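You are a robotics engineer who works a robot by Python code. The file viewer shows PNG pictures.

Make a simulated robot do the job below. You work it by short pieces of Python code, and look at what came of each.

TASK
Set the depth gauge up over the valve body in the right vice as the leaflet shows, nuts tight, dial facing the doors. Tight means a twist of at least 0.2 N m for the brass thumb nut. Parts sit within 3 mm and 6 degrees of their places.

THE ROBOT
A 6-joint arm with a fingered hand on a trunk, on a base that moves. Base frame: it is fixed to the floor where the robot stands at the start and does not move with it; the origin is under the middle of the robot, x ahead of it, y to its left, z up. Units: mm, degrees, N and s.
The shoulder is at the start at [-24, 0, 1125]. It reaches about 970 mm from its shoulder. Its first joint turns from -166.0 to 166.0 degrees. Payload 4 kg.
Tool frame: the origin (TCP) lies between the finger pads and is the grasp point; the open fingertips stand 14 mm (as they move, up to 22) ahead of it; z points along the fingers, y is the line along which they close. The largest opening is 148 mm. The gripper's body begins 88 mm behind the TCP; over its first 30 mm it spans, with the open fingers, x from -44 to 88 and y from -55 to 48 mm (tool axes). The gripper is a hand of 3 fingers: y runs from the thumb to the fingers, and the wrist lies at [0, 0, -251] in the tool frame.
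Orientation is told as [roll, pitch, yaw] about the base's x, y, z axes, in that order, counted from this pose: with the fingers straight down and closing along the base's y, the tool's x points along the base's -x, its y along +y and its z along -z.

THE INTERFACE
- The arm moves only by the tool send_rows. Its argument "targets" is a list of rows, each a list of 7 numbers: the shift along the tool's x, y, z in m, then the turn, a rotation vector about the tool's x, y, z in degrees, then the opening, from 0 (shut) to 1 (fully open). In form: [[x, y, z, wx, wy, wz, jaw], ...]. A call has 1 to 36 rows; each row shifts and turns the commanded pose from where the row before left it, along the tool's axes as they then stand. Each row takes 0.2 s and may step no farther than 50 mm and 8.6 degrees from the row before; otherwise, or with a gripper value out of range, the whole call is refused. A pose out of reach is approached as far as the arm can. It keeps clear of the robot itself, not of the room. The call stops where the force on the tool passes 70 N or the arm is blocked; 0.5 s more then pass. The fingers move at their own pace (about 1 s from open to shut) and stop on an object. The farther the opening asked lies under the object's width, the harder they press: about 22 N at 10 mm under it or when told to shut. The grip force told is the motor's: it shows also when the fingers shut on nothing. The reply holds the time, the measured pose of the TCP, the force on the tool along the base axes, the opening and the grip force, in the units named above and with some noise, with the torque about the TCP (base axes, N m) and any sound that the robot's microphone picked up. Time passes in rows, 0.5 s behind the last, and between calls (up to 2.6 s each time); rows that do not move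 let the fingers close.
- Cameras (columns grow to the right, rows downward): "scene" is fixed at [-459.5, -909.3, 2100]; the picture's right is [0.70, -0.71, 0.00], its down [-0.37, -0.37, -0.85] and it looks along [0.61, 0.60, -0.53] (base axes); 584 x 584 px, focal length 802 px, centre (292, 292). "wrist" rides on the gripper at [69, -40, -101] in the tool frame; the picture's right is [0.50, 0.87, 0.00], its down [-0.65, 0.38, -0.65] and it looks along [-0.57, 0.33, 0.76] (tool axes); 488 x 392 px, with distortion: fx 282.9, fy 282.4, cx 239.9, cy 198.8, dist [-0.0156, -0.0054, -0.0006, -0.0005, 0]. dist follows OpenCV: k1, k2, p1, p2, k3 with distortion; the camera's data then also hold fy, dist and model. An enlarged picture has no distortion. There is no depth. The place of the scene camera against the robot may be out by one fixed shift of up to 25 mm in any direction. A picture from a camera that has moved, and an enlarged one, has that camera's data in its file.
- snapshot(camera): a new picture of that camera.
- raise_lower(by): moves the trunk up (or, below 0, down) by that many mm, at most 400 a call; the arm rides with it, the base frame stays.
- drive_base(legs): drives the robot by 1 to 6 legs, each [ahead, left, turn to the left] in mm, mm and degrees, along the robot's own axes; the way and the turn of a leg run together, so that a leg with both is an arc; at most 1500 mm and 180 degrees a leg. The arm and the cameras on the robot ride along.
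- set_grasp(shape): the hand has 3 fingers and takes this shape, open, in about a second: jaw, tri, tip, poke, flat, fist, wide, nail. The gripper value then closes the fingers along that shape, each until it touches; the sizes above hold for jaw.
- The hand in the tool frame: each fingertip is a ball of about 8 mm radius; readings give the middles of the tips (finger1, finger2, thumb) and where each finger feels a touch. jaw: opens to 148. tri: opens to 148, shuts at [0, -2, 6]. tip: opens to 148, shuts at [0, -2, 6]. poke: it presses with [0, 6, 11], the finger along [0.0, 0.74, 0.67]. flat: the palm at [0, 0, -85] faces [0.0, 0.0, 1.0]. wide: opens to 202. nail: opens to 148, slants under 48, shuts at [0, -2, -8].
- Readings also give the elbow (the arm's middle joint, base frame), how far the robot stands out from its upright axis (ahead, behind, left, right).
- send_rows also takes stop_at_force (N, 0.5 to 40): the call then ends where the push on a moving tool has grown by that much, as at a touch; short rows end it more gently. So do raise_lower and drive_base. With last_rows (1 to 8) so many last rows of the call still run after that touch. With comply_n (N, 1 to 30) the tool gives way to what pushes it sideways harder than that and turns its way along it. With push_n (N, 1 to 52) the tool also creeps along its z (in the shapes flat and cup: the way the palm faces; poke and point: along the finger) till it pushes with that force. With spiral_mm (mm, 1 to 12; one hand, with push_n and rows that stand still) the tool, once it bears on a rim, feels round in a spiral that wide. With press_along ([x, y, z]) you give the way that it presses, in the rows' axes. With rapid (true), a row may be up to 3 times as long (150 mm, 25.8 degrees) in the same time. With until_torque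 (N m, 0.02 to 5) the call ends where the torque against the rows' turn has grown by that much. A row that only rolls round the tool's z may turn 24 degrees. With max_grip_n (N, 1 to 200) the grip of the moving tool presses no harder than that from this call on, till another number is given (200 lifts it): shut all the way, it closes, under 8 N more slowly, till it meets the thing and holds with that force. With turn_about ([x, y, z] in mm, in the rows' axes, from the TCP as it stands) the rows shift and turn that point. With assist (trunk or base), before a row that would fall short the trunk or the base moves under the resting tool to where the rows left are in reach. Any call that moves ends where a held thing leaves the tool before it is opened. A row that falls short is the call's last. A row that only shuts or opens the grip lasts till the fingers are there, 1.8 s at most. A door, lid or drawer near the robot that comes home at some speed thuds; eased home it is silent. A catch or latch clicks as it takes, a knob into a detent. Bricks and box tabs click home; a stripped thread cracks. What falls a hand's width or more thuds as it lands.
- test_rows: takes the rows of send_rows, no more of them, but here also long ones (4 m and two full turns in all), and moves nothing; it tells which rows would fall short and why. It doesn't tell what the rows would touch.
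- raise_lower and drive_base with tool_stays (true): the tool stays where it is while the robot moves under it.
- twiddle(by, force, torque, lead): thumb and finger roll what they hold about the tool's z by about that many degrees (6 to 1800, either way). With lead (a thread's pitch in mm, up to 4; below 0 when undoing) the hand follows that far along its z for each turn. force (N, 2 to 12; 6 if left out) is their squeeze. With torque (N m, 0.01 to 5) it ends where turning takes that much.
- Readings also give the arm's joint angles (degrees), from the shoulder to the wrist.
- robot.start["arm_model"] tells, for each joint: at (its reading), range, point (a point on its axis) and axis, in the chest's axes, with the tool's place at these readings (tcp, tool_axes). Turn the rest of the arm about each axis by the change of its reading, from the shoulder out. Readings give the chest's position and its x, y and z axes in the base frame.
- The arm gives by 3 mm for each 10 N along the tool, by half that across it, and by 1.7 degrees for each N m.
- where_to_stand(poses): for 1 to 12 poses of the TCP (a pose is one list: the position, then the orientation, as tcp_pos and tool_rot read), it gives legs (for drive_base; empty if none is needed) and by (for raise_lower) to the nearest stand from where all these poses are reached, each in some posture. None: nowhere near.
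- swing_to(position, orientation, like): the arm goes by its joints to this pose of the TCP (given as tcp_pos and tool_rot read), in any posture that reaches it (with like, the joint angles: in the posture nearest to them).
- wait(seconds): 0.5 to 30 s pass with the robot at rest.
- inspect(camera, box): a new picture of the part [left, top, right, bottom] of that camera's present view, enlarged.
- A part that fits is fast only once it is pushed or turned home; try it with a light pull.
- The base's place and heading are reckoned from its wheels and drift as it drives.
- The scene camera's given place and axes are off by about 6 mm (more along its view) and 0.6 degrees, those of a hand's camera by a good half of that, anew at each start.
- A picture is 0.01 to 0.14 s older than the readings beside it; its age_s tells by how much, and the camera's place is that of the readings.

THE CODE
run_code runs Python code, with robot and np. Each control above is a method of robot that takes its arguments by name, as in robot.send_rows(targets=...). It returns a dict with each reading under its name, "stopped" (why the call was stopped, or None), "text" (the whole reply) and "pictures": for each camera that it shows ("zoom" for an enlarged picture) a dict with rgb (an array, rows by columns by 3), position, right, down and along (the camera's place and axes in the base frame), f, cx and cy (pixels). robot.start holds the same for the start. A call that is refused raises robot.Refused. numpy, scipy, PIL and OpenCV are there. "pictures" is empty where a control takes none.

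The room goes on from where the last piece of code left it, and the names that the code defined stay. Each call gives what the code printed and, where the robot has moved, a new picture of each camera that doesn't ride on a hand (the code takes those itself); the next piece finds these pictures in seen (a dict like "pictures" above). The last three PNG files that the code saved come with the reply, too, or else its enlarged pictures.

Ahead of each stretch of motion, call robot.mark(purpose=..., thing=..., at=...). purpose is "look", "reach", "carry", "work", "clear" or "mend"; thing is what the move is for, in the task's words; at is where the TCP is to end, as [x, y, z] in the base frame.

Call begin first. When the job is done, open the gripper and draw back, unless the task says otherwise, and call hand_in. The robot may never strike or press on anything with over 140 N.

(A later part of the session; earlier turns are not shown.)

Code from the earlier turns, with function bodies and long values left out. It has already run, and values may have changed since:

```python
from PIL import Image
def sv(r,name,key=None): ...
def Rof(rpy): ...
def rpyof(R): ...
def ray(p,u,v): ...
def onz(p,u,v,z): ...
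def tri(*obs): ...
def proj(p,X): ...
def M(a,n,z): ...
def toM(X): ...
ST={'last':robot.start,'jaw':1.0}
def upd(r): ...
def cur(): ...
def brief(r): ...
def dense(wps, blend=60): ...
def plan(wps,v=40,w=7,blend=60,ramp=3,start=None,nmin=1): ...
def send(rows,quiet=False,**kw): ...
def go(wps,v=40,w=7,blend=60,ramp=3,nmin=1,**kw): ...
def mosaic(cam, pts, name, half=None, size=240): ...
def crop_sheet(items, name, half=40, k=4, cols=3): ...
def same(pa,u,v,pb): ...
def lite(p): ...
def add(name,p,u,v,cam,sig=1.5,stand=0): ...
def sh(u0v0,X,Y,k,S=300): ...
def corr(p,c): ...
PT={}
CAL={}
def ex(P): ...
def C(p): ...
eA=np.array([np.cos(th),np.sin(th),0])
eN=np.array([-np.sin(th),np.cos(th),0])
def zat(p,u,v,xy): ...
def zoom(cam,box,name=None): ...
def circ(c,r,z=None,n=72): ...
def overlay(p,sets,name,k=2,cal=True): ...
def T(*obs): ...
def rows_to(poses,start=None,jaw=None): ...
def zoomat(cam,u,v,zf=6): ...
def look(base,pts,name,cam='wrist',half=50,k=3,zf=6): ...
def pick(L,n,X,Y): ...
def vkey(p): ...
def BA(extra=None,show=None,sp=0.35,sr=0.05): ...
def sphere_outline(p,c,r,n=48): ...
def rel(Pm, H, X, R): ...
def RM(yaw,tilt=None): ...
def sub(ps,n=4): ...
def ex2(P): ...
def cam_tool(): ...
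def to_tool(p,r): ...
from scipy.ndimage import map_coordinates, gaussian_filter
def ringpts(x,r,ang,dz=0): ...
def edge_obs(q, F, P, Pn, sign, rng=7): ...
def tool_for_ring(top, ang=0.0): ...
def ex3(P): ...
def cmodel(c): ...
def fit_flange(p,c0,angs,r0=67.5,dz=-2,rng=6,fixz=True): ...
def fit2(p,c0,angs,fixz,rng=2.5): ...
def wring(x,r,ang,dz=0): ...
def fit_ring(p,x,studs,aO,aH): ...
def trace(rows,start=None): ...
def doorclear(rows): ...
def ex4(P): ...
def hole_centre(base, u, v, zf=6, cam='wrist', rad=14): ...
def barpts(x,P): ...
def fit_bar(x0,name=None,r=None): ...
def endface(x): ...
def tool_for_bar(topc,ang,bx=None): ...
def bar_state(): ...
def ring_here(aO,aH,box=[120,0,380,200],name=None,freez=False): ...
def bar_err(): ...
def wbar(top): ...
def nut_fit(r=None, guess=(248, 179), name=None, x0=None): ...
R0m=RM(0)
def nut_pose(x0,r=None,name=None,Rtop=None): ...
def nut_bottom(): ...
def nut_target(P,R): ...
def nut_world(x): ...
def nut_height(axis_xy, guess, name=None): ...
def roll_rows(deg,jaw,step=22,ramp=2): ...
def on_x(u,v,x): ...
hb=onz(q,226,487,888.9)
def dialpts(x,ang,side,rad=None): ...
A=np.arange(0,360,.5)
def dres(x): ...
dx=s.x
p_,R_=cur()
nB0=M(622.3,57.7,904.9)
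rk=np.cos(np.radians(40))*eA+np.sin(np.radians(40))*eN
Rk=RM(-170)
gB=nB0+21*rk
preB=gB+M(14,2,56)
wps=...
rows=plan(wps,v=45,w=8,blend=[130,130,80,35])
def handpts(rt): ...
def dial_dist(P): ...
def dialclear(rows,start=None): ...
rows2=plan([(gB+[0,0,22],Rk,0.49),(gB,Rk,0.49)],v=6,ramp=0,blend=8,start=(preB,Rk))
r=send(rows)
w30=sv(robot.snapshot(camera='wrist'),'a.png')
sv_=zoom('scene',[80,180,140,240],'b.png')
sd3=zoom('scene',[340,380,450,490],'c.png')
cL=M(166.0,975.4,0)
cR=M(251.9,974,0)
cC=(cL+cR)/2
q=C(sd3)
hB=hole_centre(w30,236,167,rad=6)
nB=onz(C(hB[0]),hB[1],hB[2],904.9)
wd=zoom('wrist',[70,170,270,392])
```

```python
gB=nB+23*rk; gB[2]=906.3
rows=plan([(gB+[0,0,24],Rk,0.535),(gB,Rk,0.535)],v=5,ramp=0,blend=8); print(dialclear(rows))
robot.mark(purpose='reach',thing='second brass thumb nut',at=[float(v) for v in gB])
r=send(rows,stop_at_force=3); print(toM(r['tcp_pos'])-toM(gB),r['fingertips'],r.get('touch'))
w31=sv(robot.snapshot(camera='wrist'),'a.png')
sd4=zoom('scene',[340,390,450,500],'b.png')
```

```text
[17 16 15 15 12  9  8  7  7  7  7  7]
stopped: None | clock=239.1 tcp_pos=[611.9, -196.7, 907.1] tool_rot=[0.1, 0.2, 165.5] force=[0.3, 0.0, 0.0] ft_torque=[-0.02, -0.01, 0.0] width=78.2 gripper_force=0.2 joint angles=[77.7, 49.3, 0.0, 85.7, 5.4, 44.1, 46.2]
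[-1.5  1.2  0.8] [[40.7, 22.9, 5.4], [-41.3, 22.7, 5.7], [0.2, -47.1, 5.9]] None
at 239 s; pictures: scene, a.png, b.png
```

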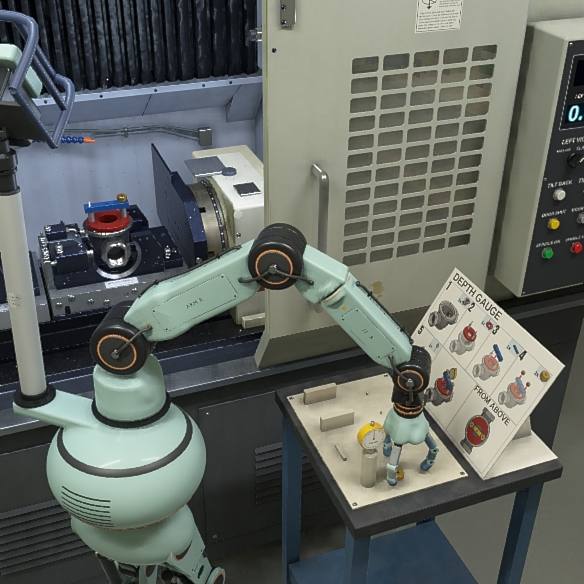

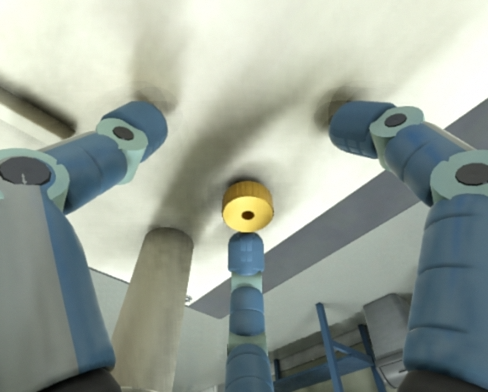

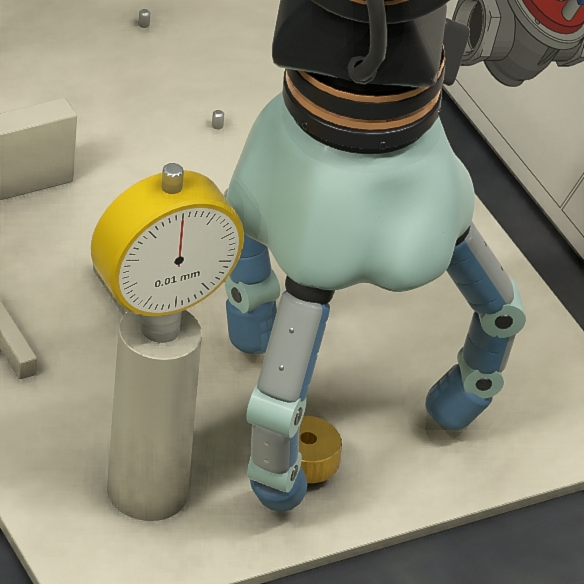

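```python
rows=[[0,0,0.0008 if i<2 else 0,0,0,0,float(j)] for i,j in enumerate(np.linspace(0.50,0.25,6))]
r=send(rows); print(toM(r['tcp_pos']),r['fingertips'],r.get('touch'))
w32=sv(robot.snapshot(camera='wrist'),'a.png')
```

```text
stopped: None | clock=242.2 tcp_pos=[612.9, -197.3, 906.5] tool_rot=[0.1, 0.2, 165.5] force=[-0.1, 0.4, -0.8] ft_torque=[0.0, 0.02, 0.01] width=36.2 gripper_force=0.0 joint angles=[77.7, 49.4, 0.0, 85.7, 5.4, 43.9, 46.2]
[639.7  73.5 906.5] [[21.6, 13.0, 6.8], [-22.1, 12.0, 6.4], [-0.6, -26.4, 6.0]] None
at 242 s; pictures: scene, a.png
```

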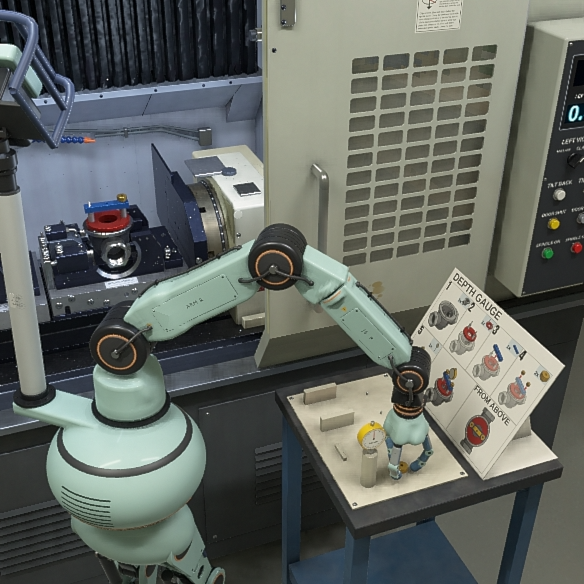

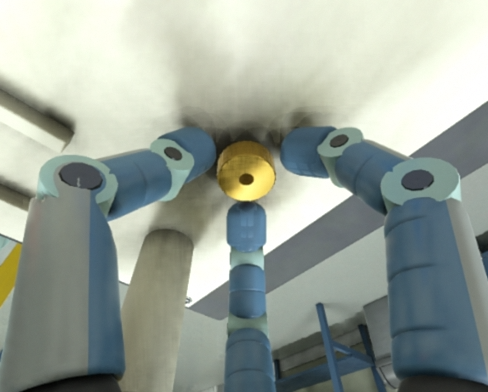

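```python
rows=[[0,0,0.0011,0,0,0,0.21]]+[[0,0,0,0,0,0,0.12]]*3
r=send(rows); print(toM(r['tcp_pos']),r['fingertips'],r.get('touch'))
w33=sv(robot.snapshot(camera='wrist'),'b.png')
def nut_auto(guess=(247,183),z=0.0,name='a.png'):
    base=list(robot.snapshot(camera='wrist')['pictures'].values())[0]
    # find the bore as the darkest spot near the guess inside the brass face
    im=gaussian_filter(base['rgb'].astype(float)[...,1],1.5); u0,v0=int(guess[0]),int(guess[1]); sub_=im[v0-9:v0+10,u0-9:u0+10]
    iv,iu=np.unravel_index(np.argmin(sub_),sub_.shape); h=hole_centre(base,u0-9+iu,v0-9+iv+1,rad=11,zf=5)
    return nut_pose(np.r_[onz(to_tool(h[0],ST['last']),h[1],h[2],z),0,0],name=name)
nx=nut_auto(z=1.5)
```

```text
stopped: None | clock=243.7 tcp_pos=[612.5, -198.9, 905.4] tool_rot=[0.1, 0.2, 165.5] force=[-0.5, -0.5, 0.3] ft_torque=[0.03, 0.01, 0.03] width=24.8 gripper_force=10.5 joint angles=[77.8, 49.6, 0.0, 85.7, 5.5, 43.7, 46.1]
[640.   71.9 905.4] [[16.3, 9.6, 5.6], [-15.5, 8.8, 5.2], [0.8, -18.7, 5.6]] [[11.7, 5.5, 5.2], [-9.9, 6.0, 4.7], [1.3, -13.5, 4.6]]
nut in hand [-0.94, -0.34, 1.06, -0.59, -1.15] cost 5.7 [0.1, 0.07, 0.16, 0.3, 0.27]
at 244 s; pictures: scene, b.png, a.png
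```

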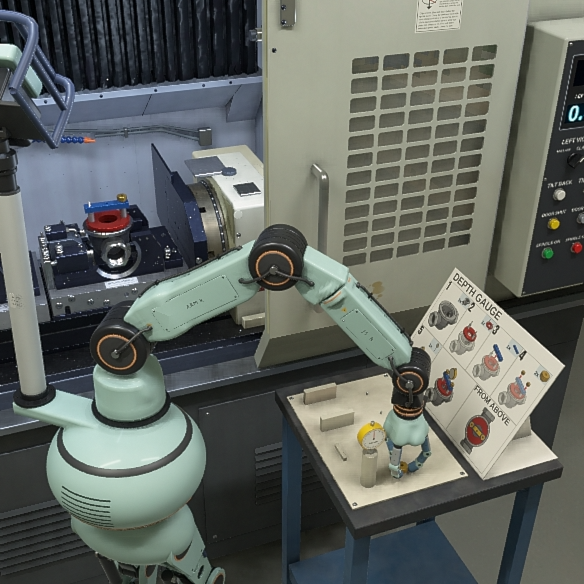

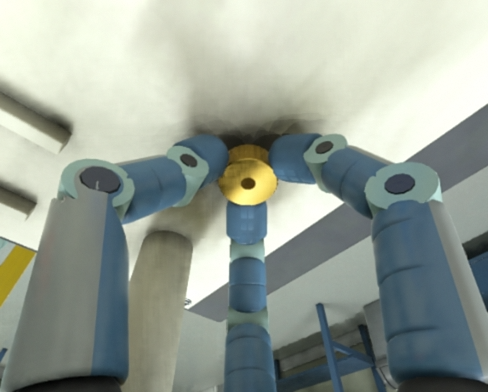

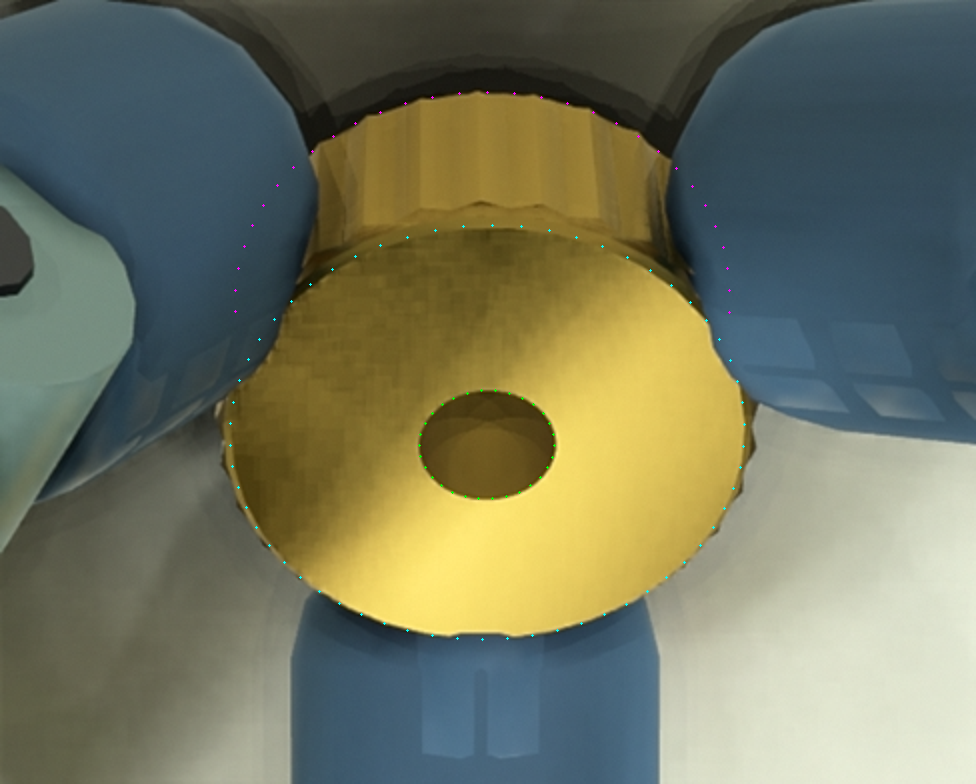

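```python
p_,R_=cur(); SL=M(166.0,976.5,1198.4)
pa=nut_target(SL+[0,0,27],R0m)
ST['jaw']=0.10
wps=[(p_+M(14,6,28),R_),(p_+M(30,40,100),RM(-165)),(M(580,250,1110),RM(-135)),(M(365,480,1195),RM(-70)),(M(205,790,1246),RM(-8)),(pa,R0m)]
rows=plan(wps,v=45,w=8,blend=[15,40,130,130,100])
print(len(rows),robot.test_rows(targets=rows)['text'].split('\n')[0],doorclear(rows),dialclear(rows)[:12])
robot.mark(purpose='carry',thing='second brass thumb nut',at=[float(v) for v in pa])
r=send(rows); print(toM(r['tcp_pos'])-toM(pa),r['fingertips'],r.get('touch'))
w34=sv(robot.snapshot(camera='wrist'),'b.png')
nx=nut_auto(z=1.5)
u,v=proj(C(w34),SL)[0]; L=look(w34,{'sL':(u,v)},'c.png',half=75,k=2)
```

```text
30 every row is in reach 152 [  9  19  26  37  50  72 102 134 168 202 235 269]
stopped: None | clock=250.1 tcp_pos=[547.5, 820.5, 1240.0] tool_rot=[-0.2, 0.1, -24.3] force=[0.0, 0.3, -1.4] ft_torque=[0.01, -0.04, -0.02] width=24.7 gripper_force=22.0 joint angles=[-41.7, 36.6, 0.0, 47.1, -2.5, 93.6, -1.0]
[-5.1 -3.3 -2.5] [[15.2, 8.1, 4.2], [-13.7, 7.6, 3.5], [-0.3, -18.1, 4.5]] [[11.8, 6.3, 5.3], [-10.2, 5.6, 3.8], [0.5, -13.5, 4.8]]
nut in hand [-0.65, 0.04, -1.01, -0.9, -1.85] cost 16.1 [0.11, 0.07, 0.17, 0.33, 0.31]
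at 250 s; pictures: scene, b.png, a.png, c.png
```

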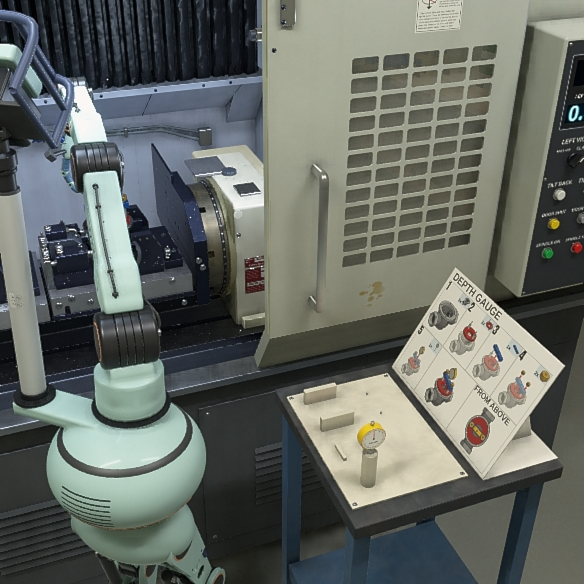

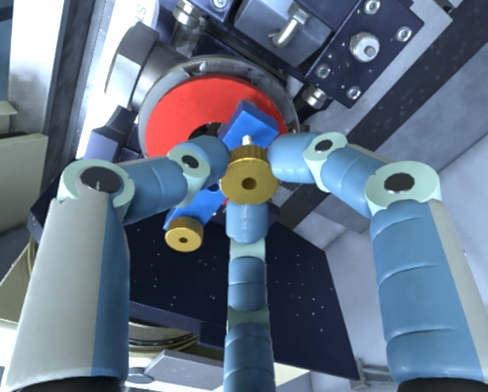

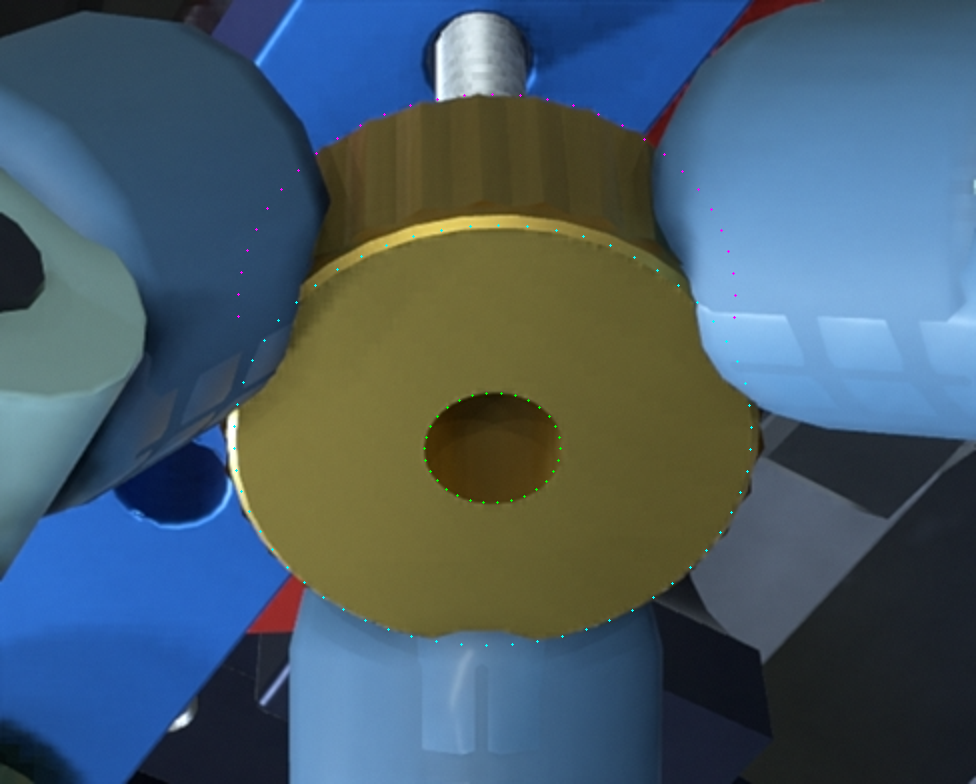

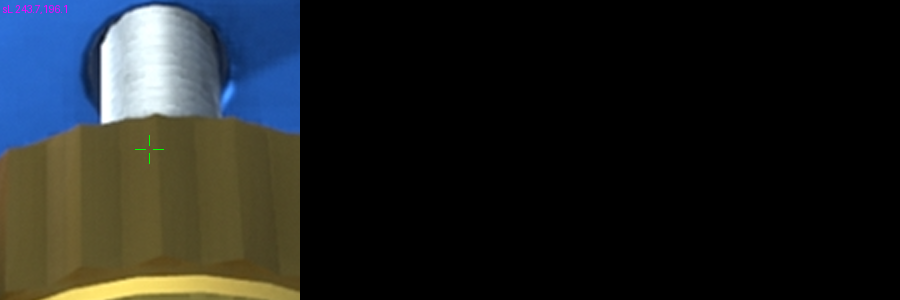

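```python
o=pick(L,'sL',156,67); print('bar hole',toM(onz(C(o[0]),o[1],o[2],1188.0)))
o=pick(L,'sL',160,67); print('stud in hole',toM(onz(C(o[0]),o[1],o[2],1188.0)))
h=hole_centre(w34,183,240,rad=7); nR=onz(C(h[0]),h[1],h[2],1204.3); print('right nut',toM(nR),'-> left',toM(nR+PT['sL']-PT['sR']))
print('nut bottom',toM(nut_bottom()))
```

```text
bar hole [ 166.9  977.6 1188. ]
stud in hole [ 166.8  977.8 1188. ]
right nut [ 253.3  974.9 1204.3] -> left [ 167.3  976.2 1204.3]
nut bottom [ 160.8  973.6 1225. ]
at 250 s; pictures: 415_zoom.png
```

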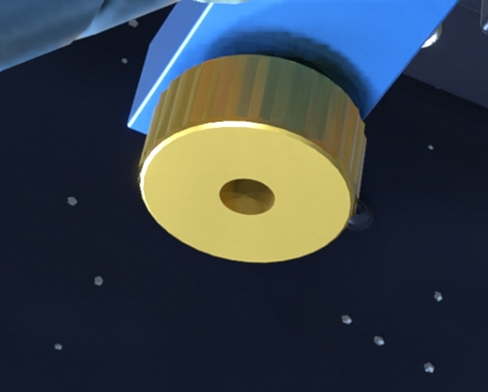

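```python
stL=M(166.8,977.6,1198.4)
pb=nut_target(stL+[0,0,23],R0m)
robot.mark(purpose='carry',thing='second brass thumb nut',at=[float(v) for v in nut_target(stL,R0m)])
r=go([(pb,R0m)],v=4,ramp=0); print('to go',toM(stL)-toM(nut_bottom()))
w35=sv(robot.snapshot(camera='wrist'),'b.png')
nx=nut_auto(z=-1.0)
u,v=proj(C(w35),stL)[0]; L=look(w35,{'sL':(u,v)},'c.png',half=75,k=2)
```

```text
stopped: None | clock=251.1 tcp_pos=[555.7, 823.3, 1237.7] tool_rot=[0.3, -0.2, -24.3] force=[0.4, 0.7, -0.3] ft_torque=[0.01, -0.02, 0.01] width=24.8 gripper_force=21.7 joint angles=[-41.1, 37.3, 0.0, 46.5, -2.7, 93.0, -1.5]
to go [ -0.4  -2.1 -24.3]
nut in hand [-0.05, 0.32, 0.8, -0.97, -1.56] cost 23.6 [0.12, 0.08, 0.18, 0.33, 0.33]
at 251 s; pictures: scene, b.png, a.png, c.png
```

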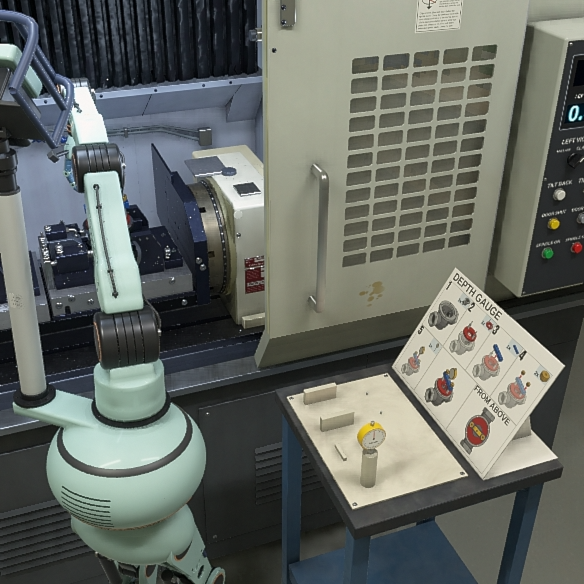

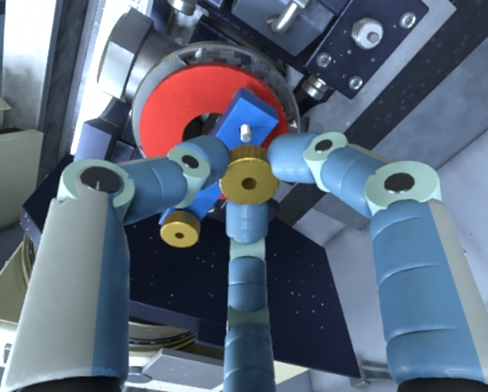

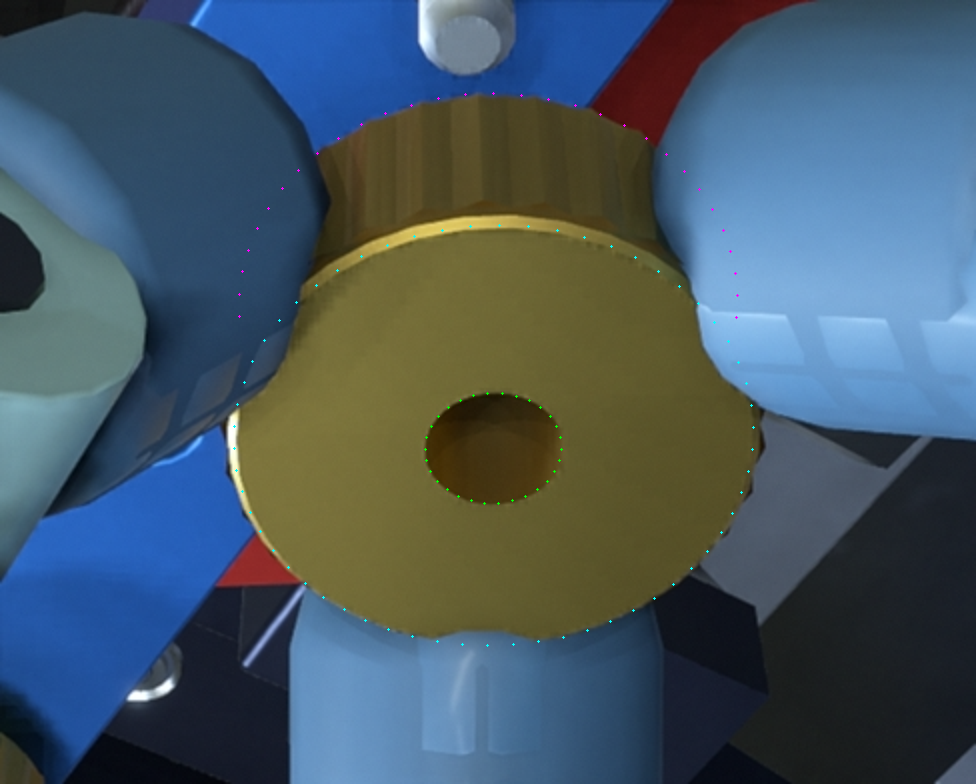

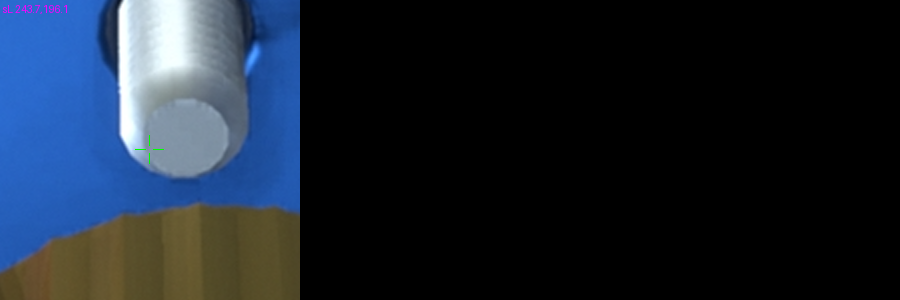

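```python
cn_al=np.array([-0.5669,0.3273,0.7559]);cn_al/=np.linalg.norm(cn_al);cn_r=np.array([0.5,np.sqrt(.75),0]);cn_d=np.cross(cn_al,cn_r)
CNB=np.array([cn_r,cn_d,cn_al]).T; CNP=np.array([69.28,-40,-101.0])
def pose_of(p):
    B=np.array([p['right'],p['down'],p['along']]).T; U,_,Vt=np.linalg.svd(B@CNB.T); R=U@Vt
    return np.array(p['position'])-R@CNP,R
def to_tool(p,r=None):
    q=dict(p); q['position']=CNP.copy(); q['right'],q['down'],q['along']=CNB.T
    return corr(q,CAL['w'])
def snap(name=None):
    p=list(robot.snapshot(camera='wrist')['pictures'].values())[0]
    if name: Image.fromarray(p['rgb']).save(name)
    ST['cam']=pose_of(p); ST['camclock']=ST['last']['clock']; return p
def cur():
    if ST.get('camclock')!=ST['last']['clock']: snap()
    return ST['cam'][0].copy(),ST['cam'][1].copy()
p_,R_=cur(); print(p_,rpyof(R_),ST['last']['tcp_pos'],ST['last']['tool_rot'])
nx=nut_auto(z=0.0)
o=pick(L,'sL',187,138); stL=onz(C(o[0]),o[1],o[2],1198.4); print('stud',toM(stL),'nut bottom',toM(nut_bottom()))
pb=nut_target(stL+[0,0,3],R0m)
r=go([(pb+[0,0,12],R0m),(pb,R0m)],v=4.5,ramp=0,blend=4,stop_at_force=4)
nx=nut_auto(z=0.0); print('to go',toM(stL)-toM(nut_bottom()),cur()[0])
w36=snap('b.png')
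h=hole_centre(w35,179,236,rad=7); h2=hole_centre(w36,*proj(C(w36),nR)[0],rad=7); print('right nut before/after',toM(onz(C(h[0]),h[1],h[2],1204.3)) if False else '',toM(onz(C(h2[0]),h2[1],h2[2],1204.3)))
```

```text
[ 556.9  823.4 1236.1] [  0.3  -0.1 -24.3] [555.7, 823.3, 1237.7] [0.3, -0.2, -24.3]
nut in hand [1.04, -0.26, -0.84, -1.02, -1.6] cost 24.8 [0.12, 0.08, 0.18, 0.32, 0.32]
stud [ 165.4  978.8 1198.4] nut bottom [ 166.5  980.  1220.9]
stopped: None | clock=252.6 tcp_pos=[554.4, 823.4, 1218.6] tool_rot=[-0.1, 0.0, -24.3] force=[0.5, 0.2, -0.8] ft_torque=[0.0, -0.03, 0.01] width=24.8 gripper_force=14.8 joint angles=[-41.1, 37.0, 0.0, 50.0, -2.5, 90.3, -1.4]
nut in hand [0.42, -0.01, -0.39, -0.12, -0.64] cost 14.7 [0.12, 0.07, 0.18, 0.32, 0.32]
to go [-0.5  1.2 -5.3] [ 555.3  821.7 1219.3]
Traceback (most recent call last):
  File "code100", line 24, in <module>
    h=hole_centre(w35,179,236,rad=7); h2=hole_centre(w36,*proj(C(w36),nR)[0],rad=7); print('right nut before/after',toM(onz(C(h[0]),h[1],h[2],1204.3)) if False else '',toM(onz(C(h2[0]),h2[1],h2[2],1204.3)))
  File "code60", line 12, in hole_centre
    e=cv2.fitEllipse(np.array(pts,np.float32)); c=np.array(e[0])
cv2.error: OpenCV(4.12.0) /io/opencv/modules/imgproc/src/shapedescr.cpp:356: error: (-215:Assertion failed) n >= 0 && (depth == CV_32F || depth == CV_32S) in function 'fitEllipseNoDirect'
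at 253 s; pictures: scene, a.png, b.png
```

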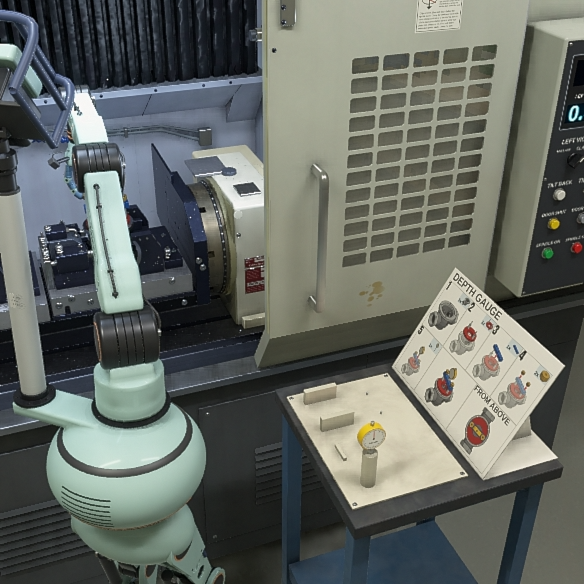

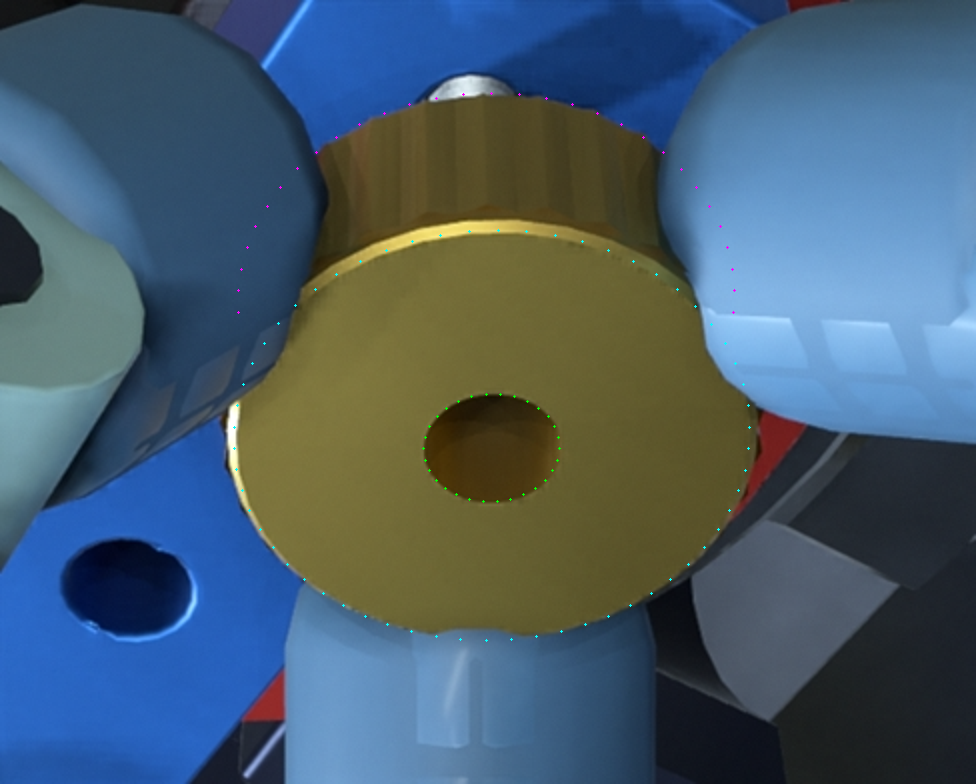

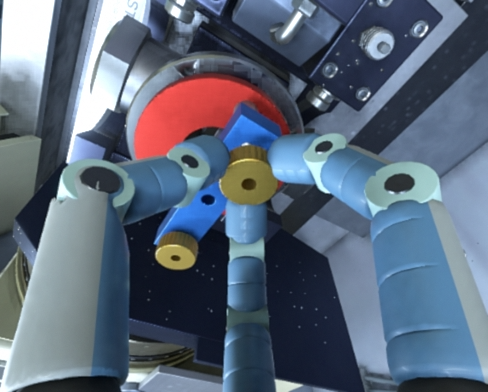

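```python
def feats(base):
    out={}
    u,v=proj(C(base),M(209.5,976,1188))[0]; h=hole_centre(base,u,v,rad=8); out['ch']=h[:3]
    u,v=proj(C(base),nR)[0]; h=hole_centre(base,u,v,rad=7); out['nR']=h[:3]
    return out
F=feats(w36)
crop_sheet([(*F[k],k) for k in F],'b.png',half=75,k=2)
print('centre hole',toM(onz(C(F['ch'][0]),*F['ch'][1:],1188)),'right nut',toM(onz(C(F['nR'][0]),*F['nR'][1:],1204.3)))
# the right nut's bore in the previous picture
g=gaussian_filter(w35['rgb'].astype(float)[...,1],0.6); sub_=g[230:243,172:187]; wgt=np.clip(np.percentile(sub_,70)-sub_-12,0,25); yy,xx=np.mgrid[230:243,172:187]
uv=((xx*wgt).sum()/wgt.sum(),(yy*wgt).sum()/wgt.sum()); print(uv,'right nut before',toM(onz(C(w35),*uv,1204.3)))
g=gaussian_filter(w36['rgb'].astype(float)[...,1],0.6); sub_=g[251:264,168:183]; wgt=np.clip(np.percentile(sub_,70)-sub_-12,0,25); yy,xx=np.mgrid[251:264,168:183]
uv=((xx*wgt).sum()/wgt.sum(),(yy*wgt).sum()/wgt.sum()); print(uv,'right nut now',toM(onz(C(w36),*uv,1204.3)))
pz=zoomat('wrist',247,140,6); nb=nut_bottom(); print('nut bottom',toM(nb))
overlay(pz,[circ(nb,3,1188,n=36),circ(stL,3,1188,n=36)],'a.png',k=2)
```

```text
centre hole [ 209.6  975.7 1188. ] right nut [ 253.5  974.6 1204.3]
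(np.float64(179.03626690096226), np.float64(235.08757749922725)) right nut before [ 251.2  975.4 1204.3]
(np.float64(175.1545678147895), np.float64(257.74421109388027)) right nut now [ 253.4  974.3 1204.3]
nut bottom [ 166.   977.6 1203.7]
at 253 s; pictures: b.png, a.png
```

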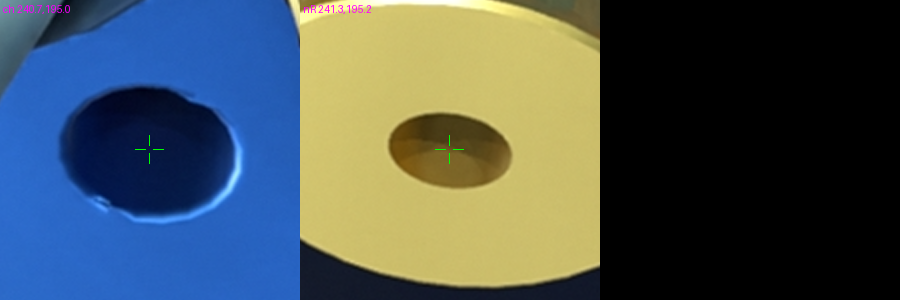

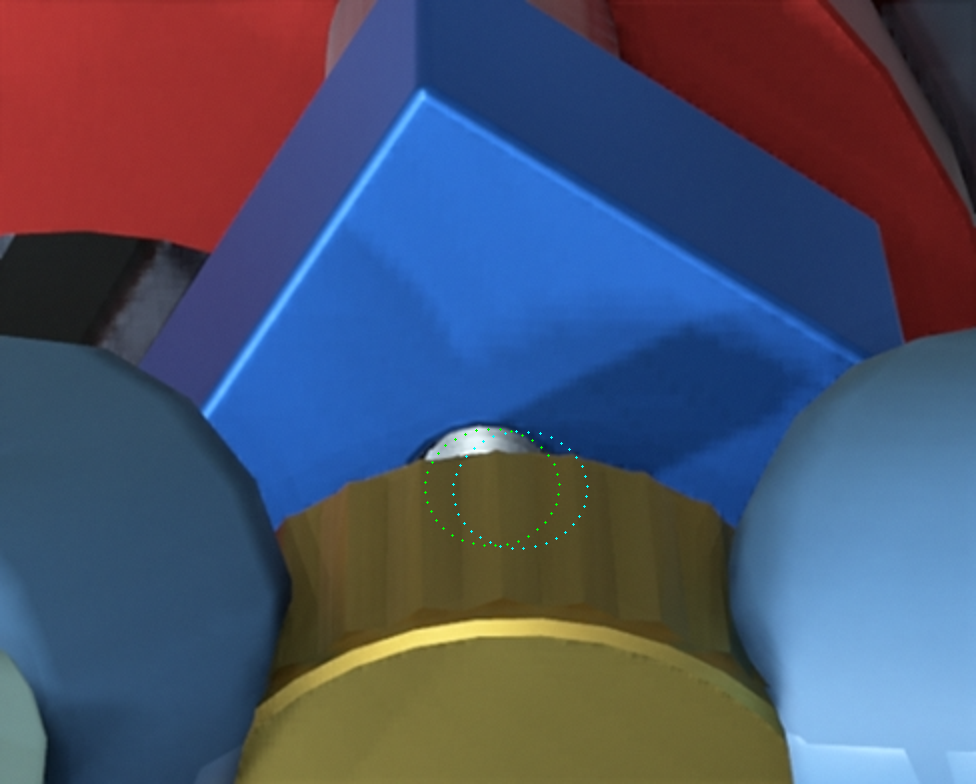

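```python
p_,R_=cur(); z0=p_[2]
rows=plan([(p_+[0,0,-11],R_)],v=1.0,ramp=0)
r=send(rows,stop_at_force=3); print(cur()[0][2]-z0,toM(nut_bottom()),r['fingertips'])
w37=snap('b.png'); nx=nut_auto(z=-0.5); print(toM(nut_bottom()))
F=feats(w37); print('centre hole',toM(onz(C(F['ch'][0]),*F['ch'][1:],1188)),'right nut',toM(onz(C(F['nR'][0]),*F['nR'][1:],1204.3)))
```

```text
stopped: stopped in row 11: the force on the tool changed by as much as was asked; the commanded pose now lies on the row's line, as far along as the tool got | clock=255.3 tcp_pos=[555.3, 822.3, 1211.2] tool_rot=[-0.1, 0.0, -24.3] force=[1.0, 0.5, 1.0] ft_torque=[0.04, -0.03, -0.01] width=25.2 gripper_force=18.9 joint angles=[-41.0, 36.7, 0.0, 51.7, -2.5, 88.9, -1.4]
-8.995001098009425 [ 167.1  976.7 1194.7] [[14.6, 8.9, 5.1], [-15.1, 7.5, 5.4], [0.4, -17.1, 4.1]]
nut in hand [0.07, 0.36, -0.49, 0.23, -0.81] cost 23.5 [0.11, 0.07, 0.17, 0.34, 0.32]
[ 167.5  976.9 1194.8]
centre hole [ 208.6  974.4 1188. ] right nut [ 251.6  973.2 1204.3]
at 255 s; pictures: scene, b.png, a.png
```

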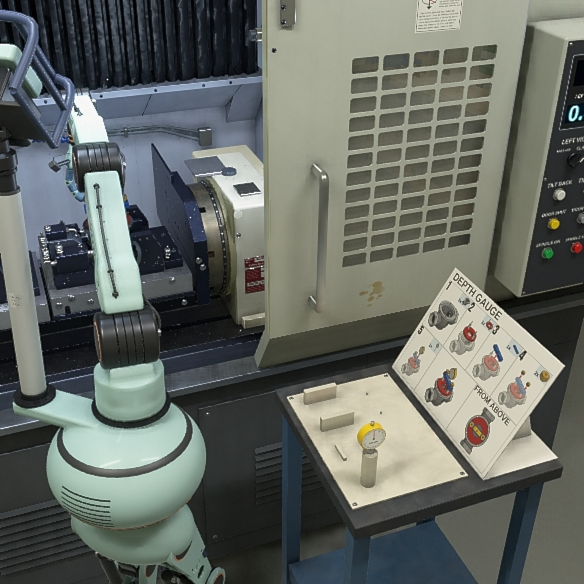

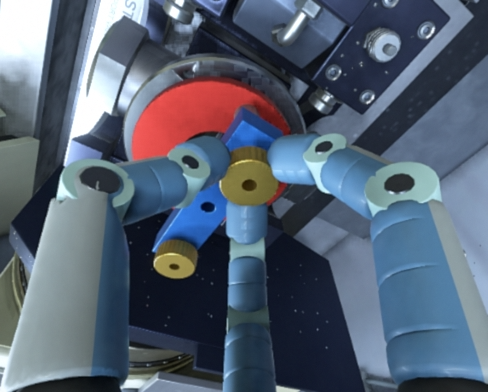

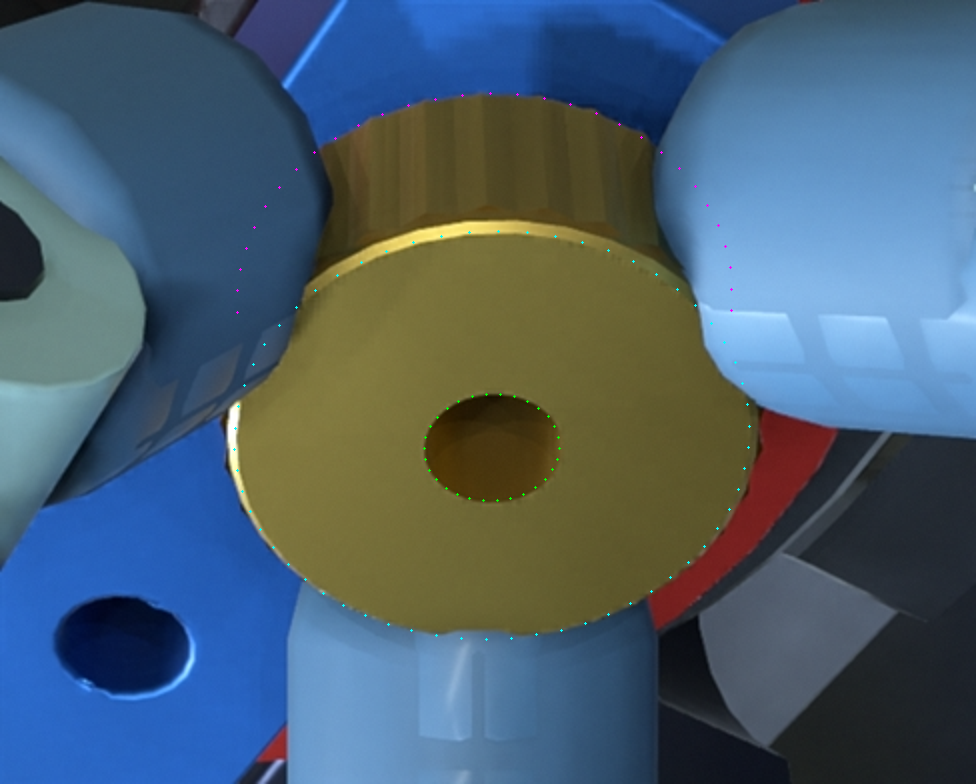

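```python
robot.mark(purpose='work',thing='second brass thumb nut',at=[float(v) for v in cur()[0]+[0,0,-7]])
r=upd(robot.twiddle(by=1800,force=8,torque=0.32,lead=1.35)); ST['jaw']=r['width']/148; brief(r); print(r['text'].split('chest axes')[1])
w38=snap('b.png'); print(cur()[0])
nx=nut_auto(z=0.5); print(toM(nut_bottom()))
```

```text
stopped: None | clock=315.1 tcp_pos=[555.7, 823.5, 1207.2] tool_rot=[-0.6, -0.5, -174.7] force=[-0.5, 0.4, -0.2] ft_torque=[-0.02, 0.01, -0.02] width=34.9 gripper_force=0.0 joint angles=[-40.7, 36.4, 0.0, 53.0, -1.8, 87.4, 148.7]
: [[0.9166, 0.3938, -0.0686], [-0.3947, 0.9188, 0.0], [0.063, 0.0271, 0.9976]]
fingers rolled: 1050.0
strokes: 7
[ 555.7  824.  1207.5]
nut in hand [-0.25, 0.65, 2.3, -0.52, 0.25] cost 8.3 [0.11, 0.07, 0.17, 0.3, 0.29]
[ 165.7  979.3 1189.2]
at 315 s; pictures: scene, b.png, a.png
```

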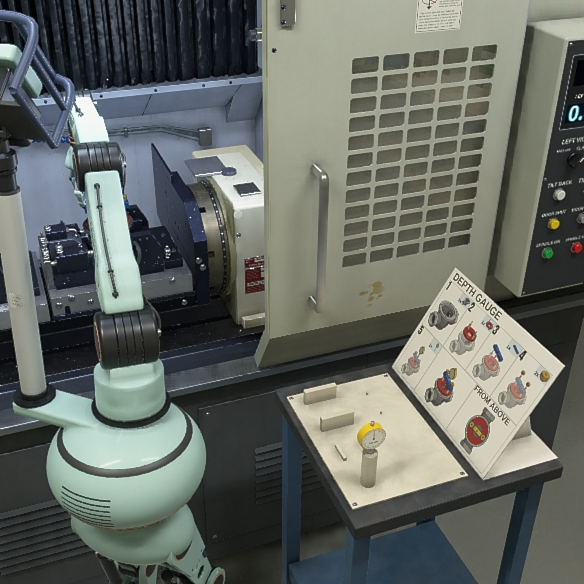

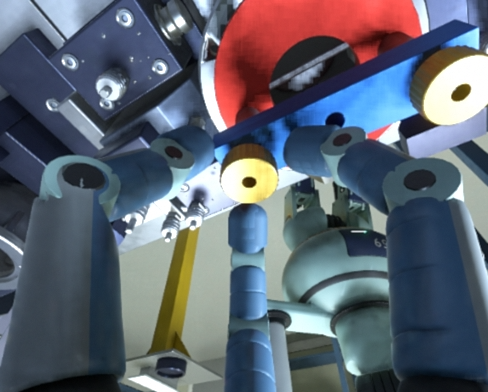

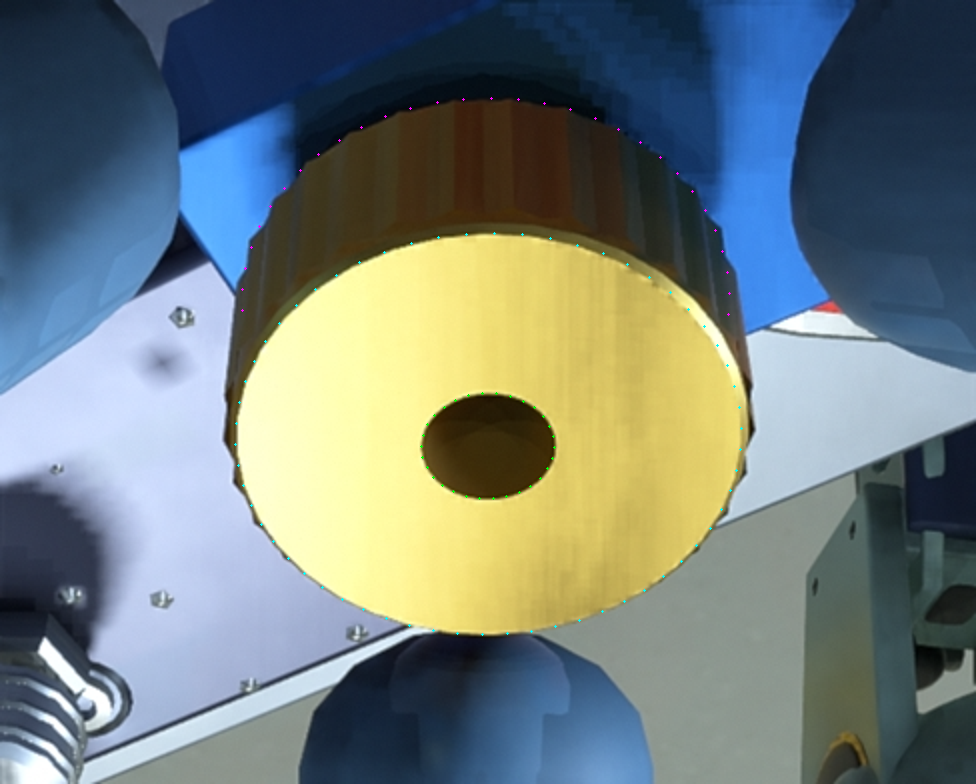

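```python
r=upd(robot.twiddle(by=900,force=8,torque=0.32,lead=1.5)); ST['jaw']=r['width']/148; brief(r); print(r['text'].split('chest axes')[1],r['fingertips'],r.get('touch'))
w39=snap('b.png'); print(cur()[0])
nx=nut_auto(z=0.5); print(toM(nut_bottom()))
```

```text
stopped: the twist at the wrist rose to the torque asked for | clock=386.5 tcp_pos=[555.5, 822.8, 1200.5] tool_rot=[-1.0, -0.2, -162.0] force=[-0.3, 0.2, 1.0] ft_torque=[-0.03, 0.01, 0.02] width=30.4 gripper_force=0.1 joint angles=[-40.7, 35.9, 0.0, 54.9, -1.7, 85.7, 136.0]
: [[0.9167, 0.3938, -0.0686], [-0.3947, 0.9188, 0.0], [0.063, 0.0271, 0.9976]]
fingers rolled: 701.0
strokes: 8
stopped: the twist at the wrist rose to the torque asked for [[21.7, 9.2, 4.9], [-17.2, 15.2, 6.6], [-0.2, -22.0, 5.8]] None
[ 554.7  821.7 1200.6]
nut in hand [0.33, 0.71, -2.43, -0.86, -0.39] cost 6.7 [0.11, 0.07, 0.16, 0.29, 0.28]
[ 166.3  977.1 1187. ]
at 387 s; pictures: scene, b.png, a.png
```

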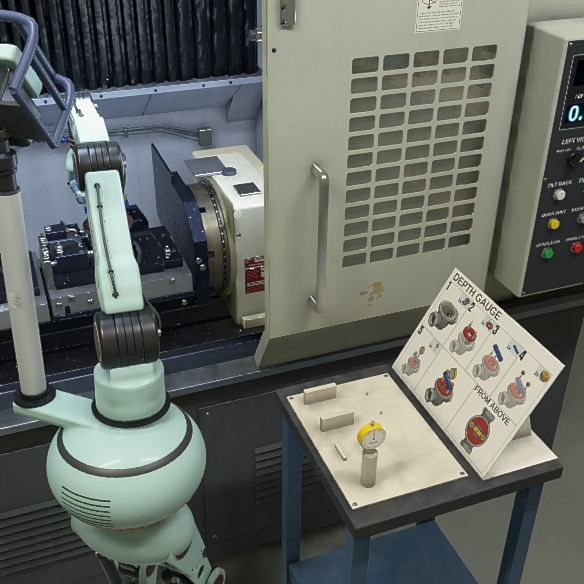

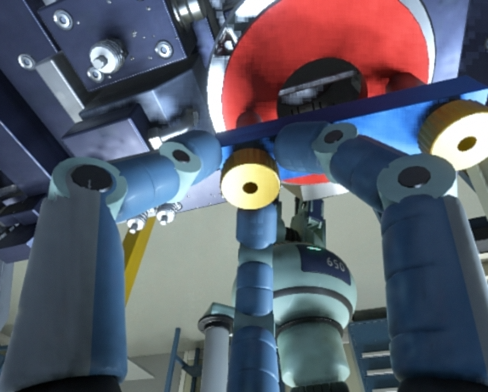

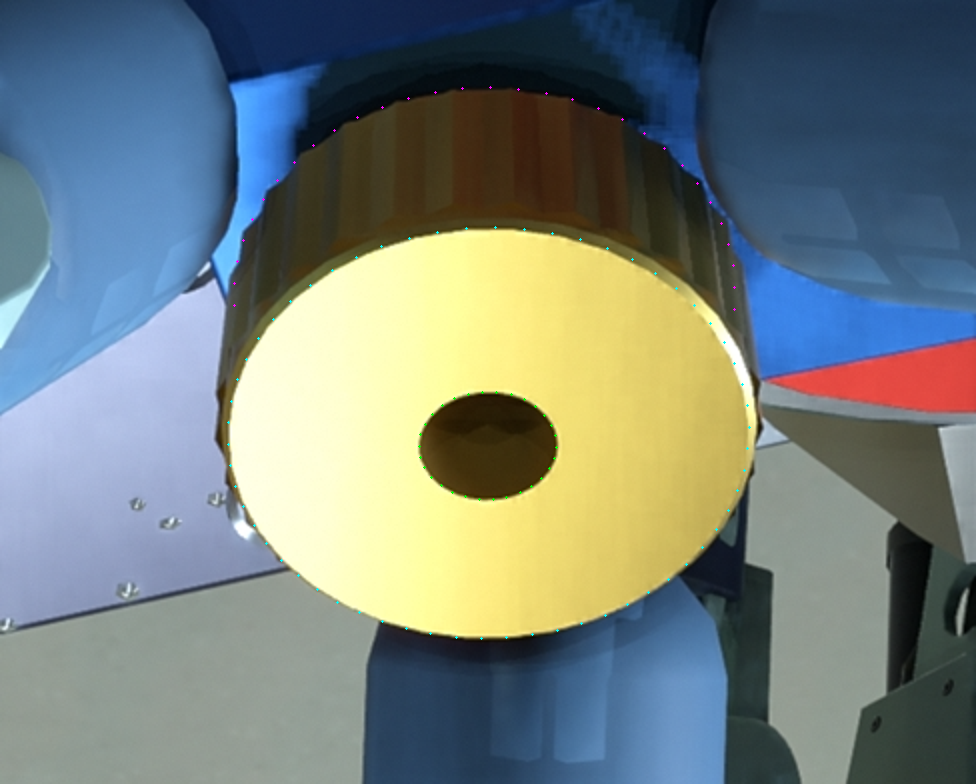

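```python
p_,R_=cur(); cn=p_+R_@(nx[:3]-[-0.3,0.3,0]); print(toM(cn))
Rv=RM(-137.6); tg=np.array([cn[0],cn[1],p_[2]+4.3])
rows=plan([(tg,Rv,0.28)],v=2.5,w=2,ramp=0)+roll_rows(-150,0.28)
r=send(rows)
w40=snap('b.png'); nx=nut_auto(z=1.5); print(toM(nut_bottom()),cur()[0])
```

```text
[ 166.5  977.5 1203. ]
stopped: None | clock=389.1 tcp_pos=[554.7, 822.3, 1204.3] tool_rot=[-0.2, 0.1, -11.9] force=[0.6, 0.0, -0.3] ft_torque=[-0.02, -0.01, -0.01] width=42.0 gripper_force=0.0 joint angles=[-41.1, 36.4, 0.0, 53.4, -2.6, 87.3, -13.9]
nut in hand [-1.44, 0.6, 1.04, -0.81, -0.46] cost 37.4 [0.11, 0.07, 0.17, 0.39, 0.36]
[ 167.3  979.  1186.6] [ 555.1  822.  1203.6]
at 389 s; pictures: scene, b.png, a.png
```

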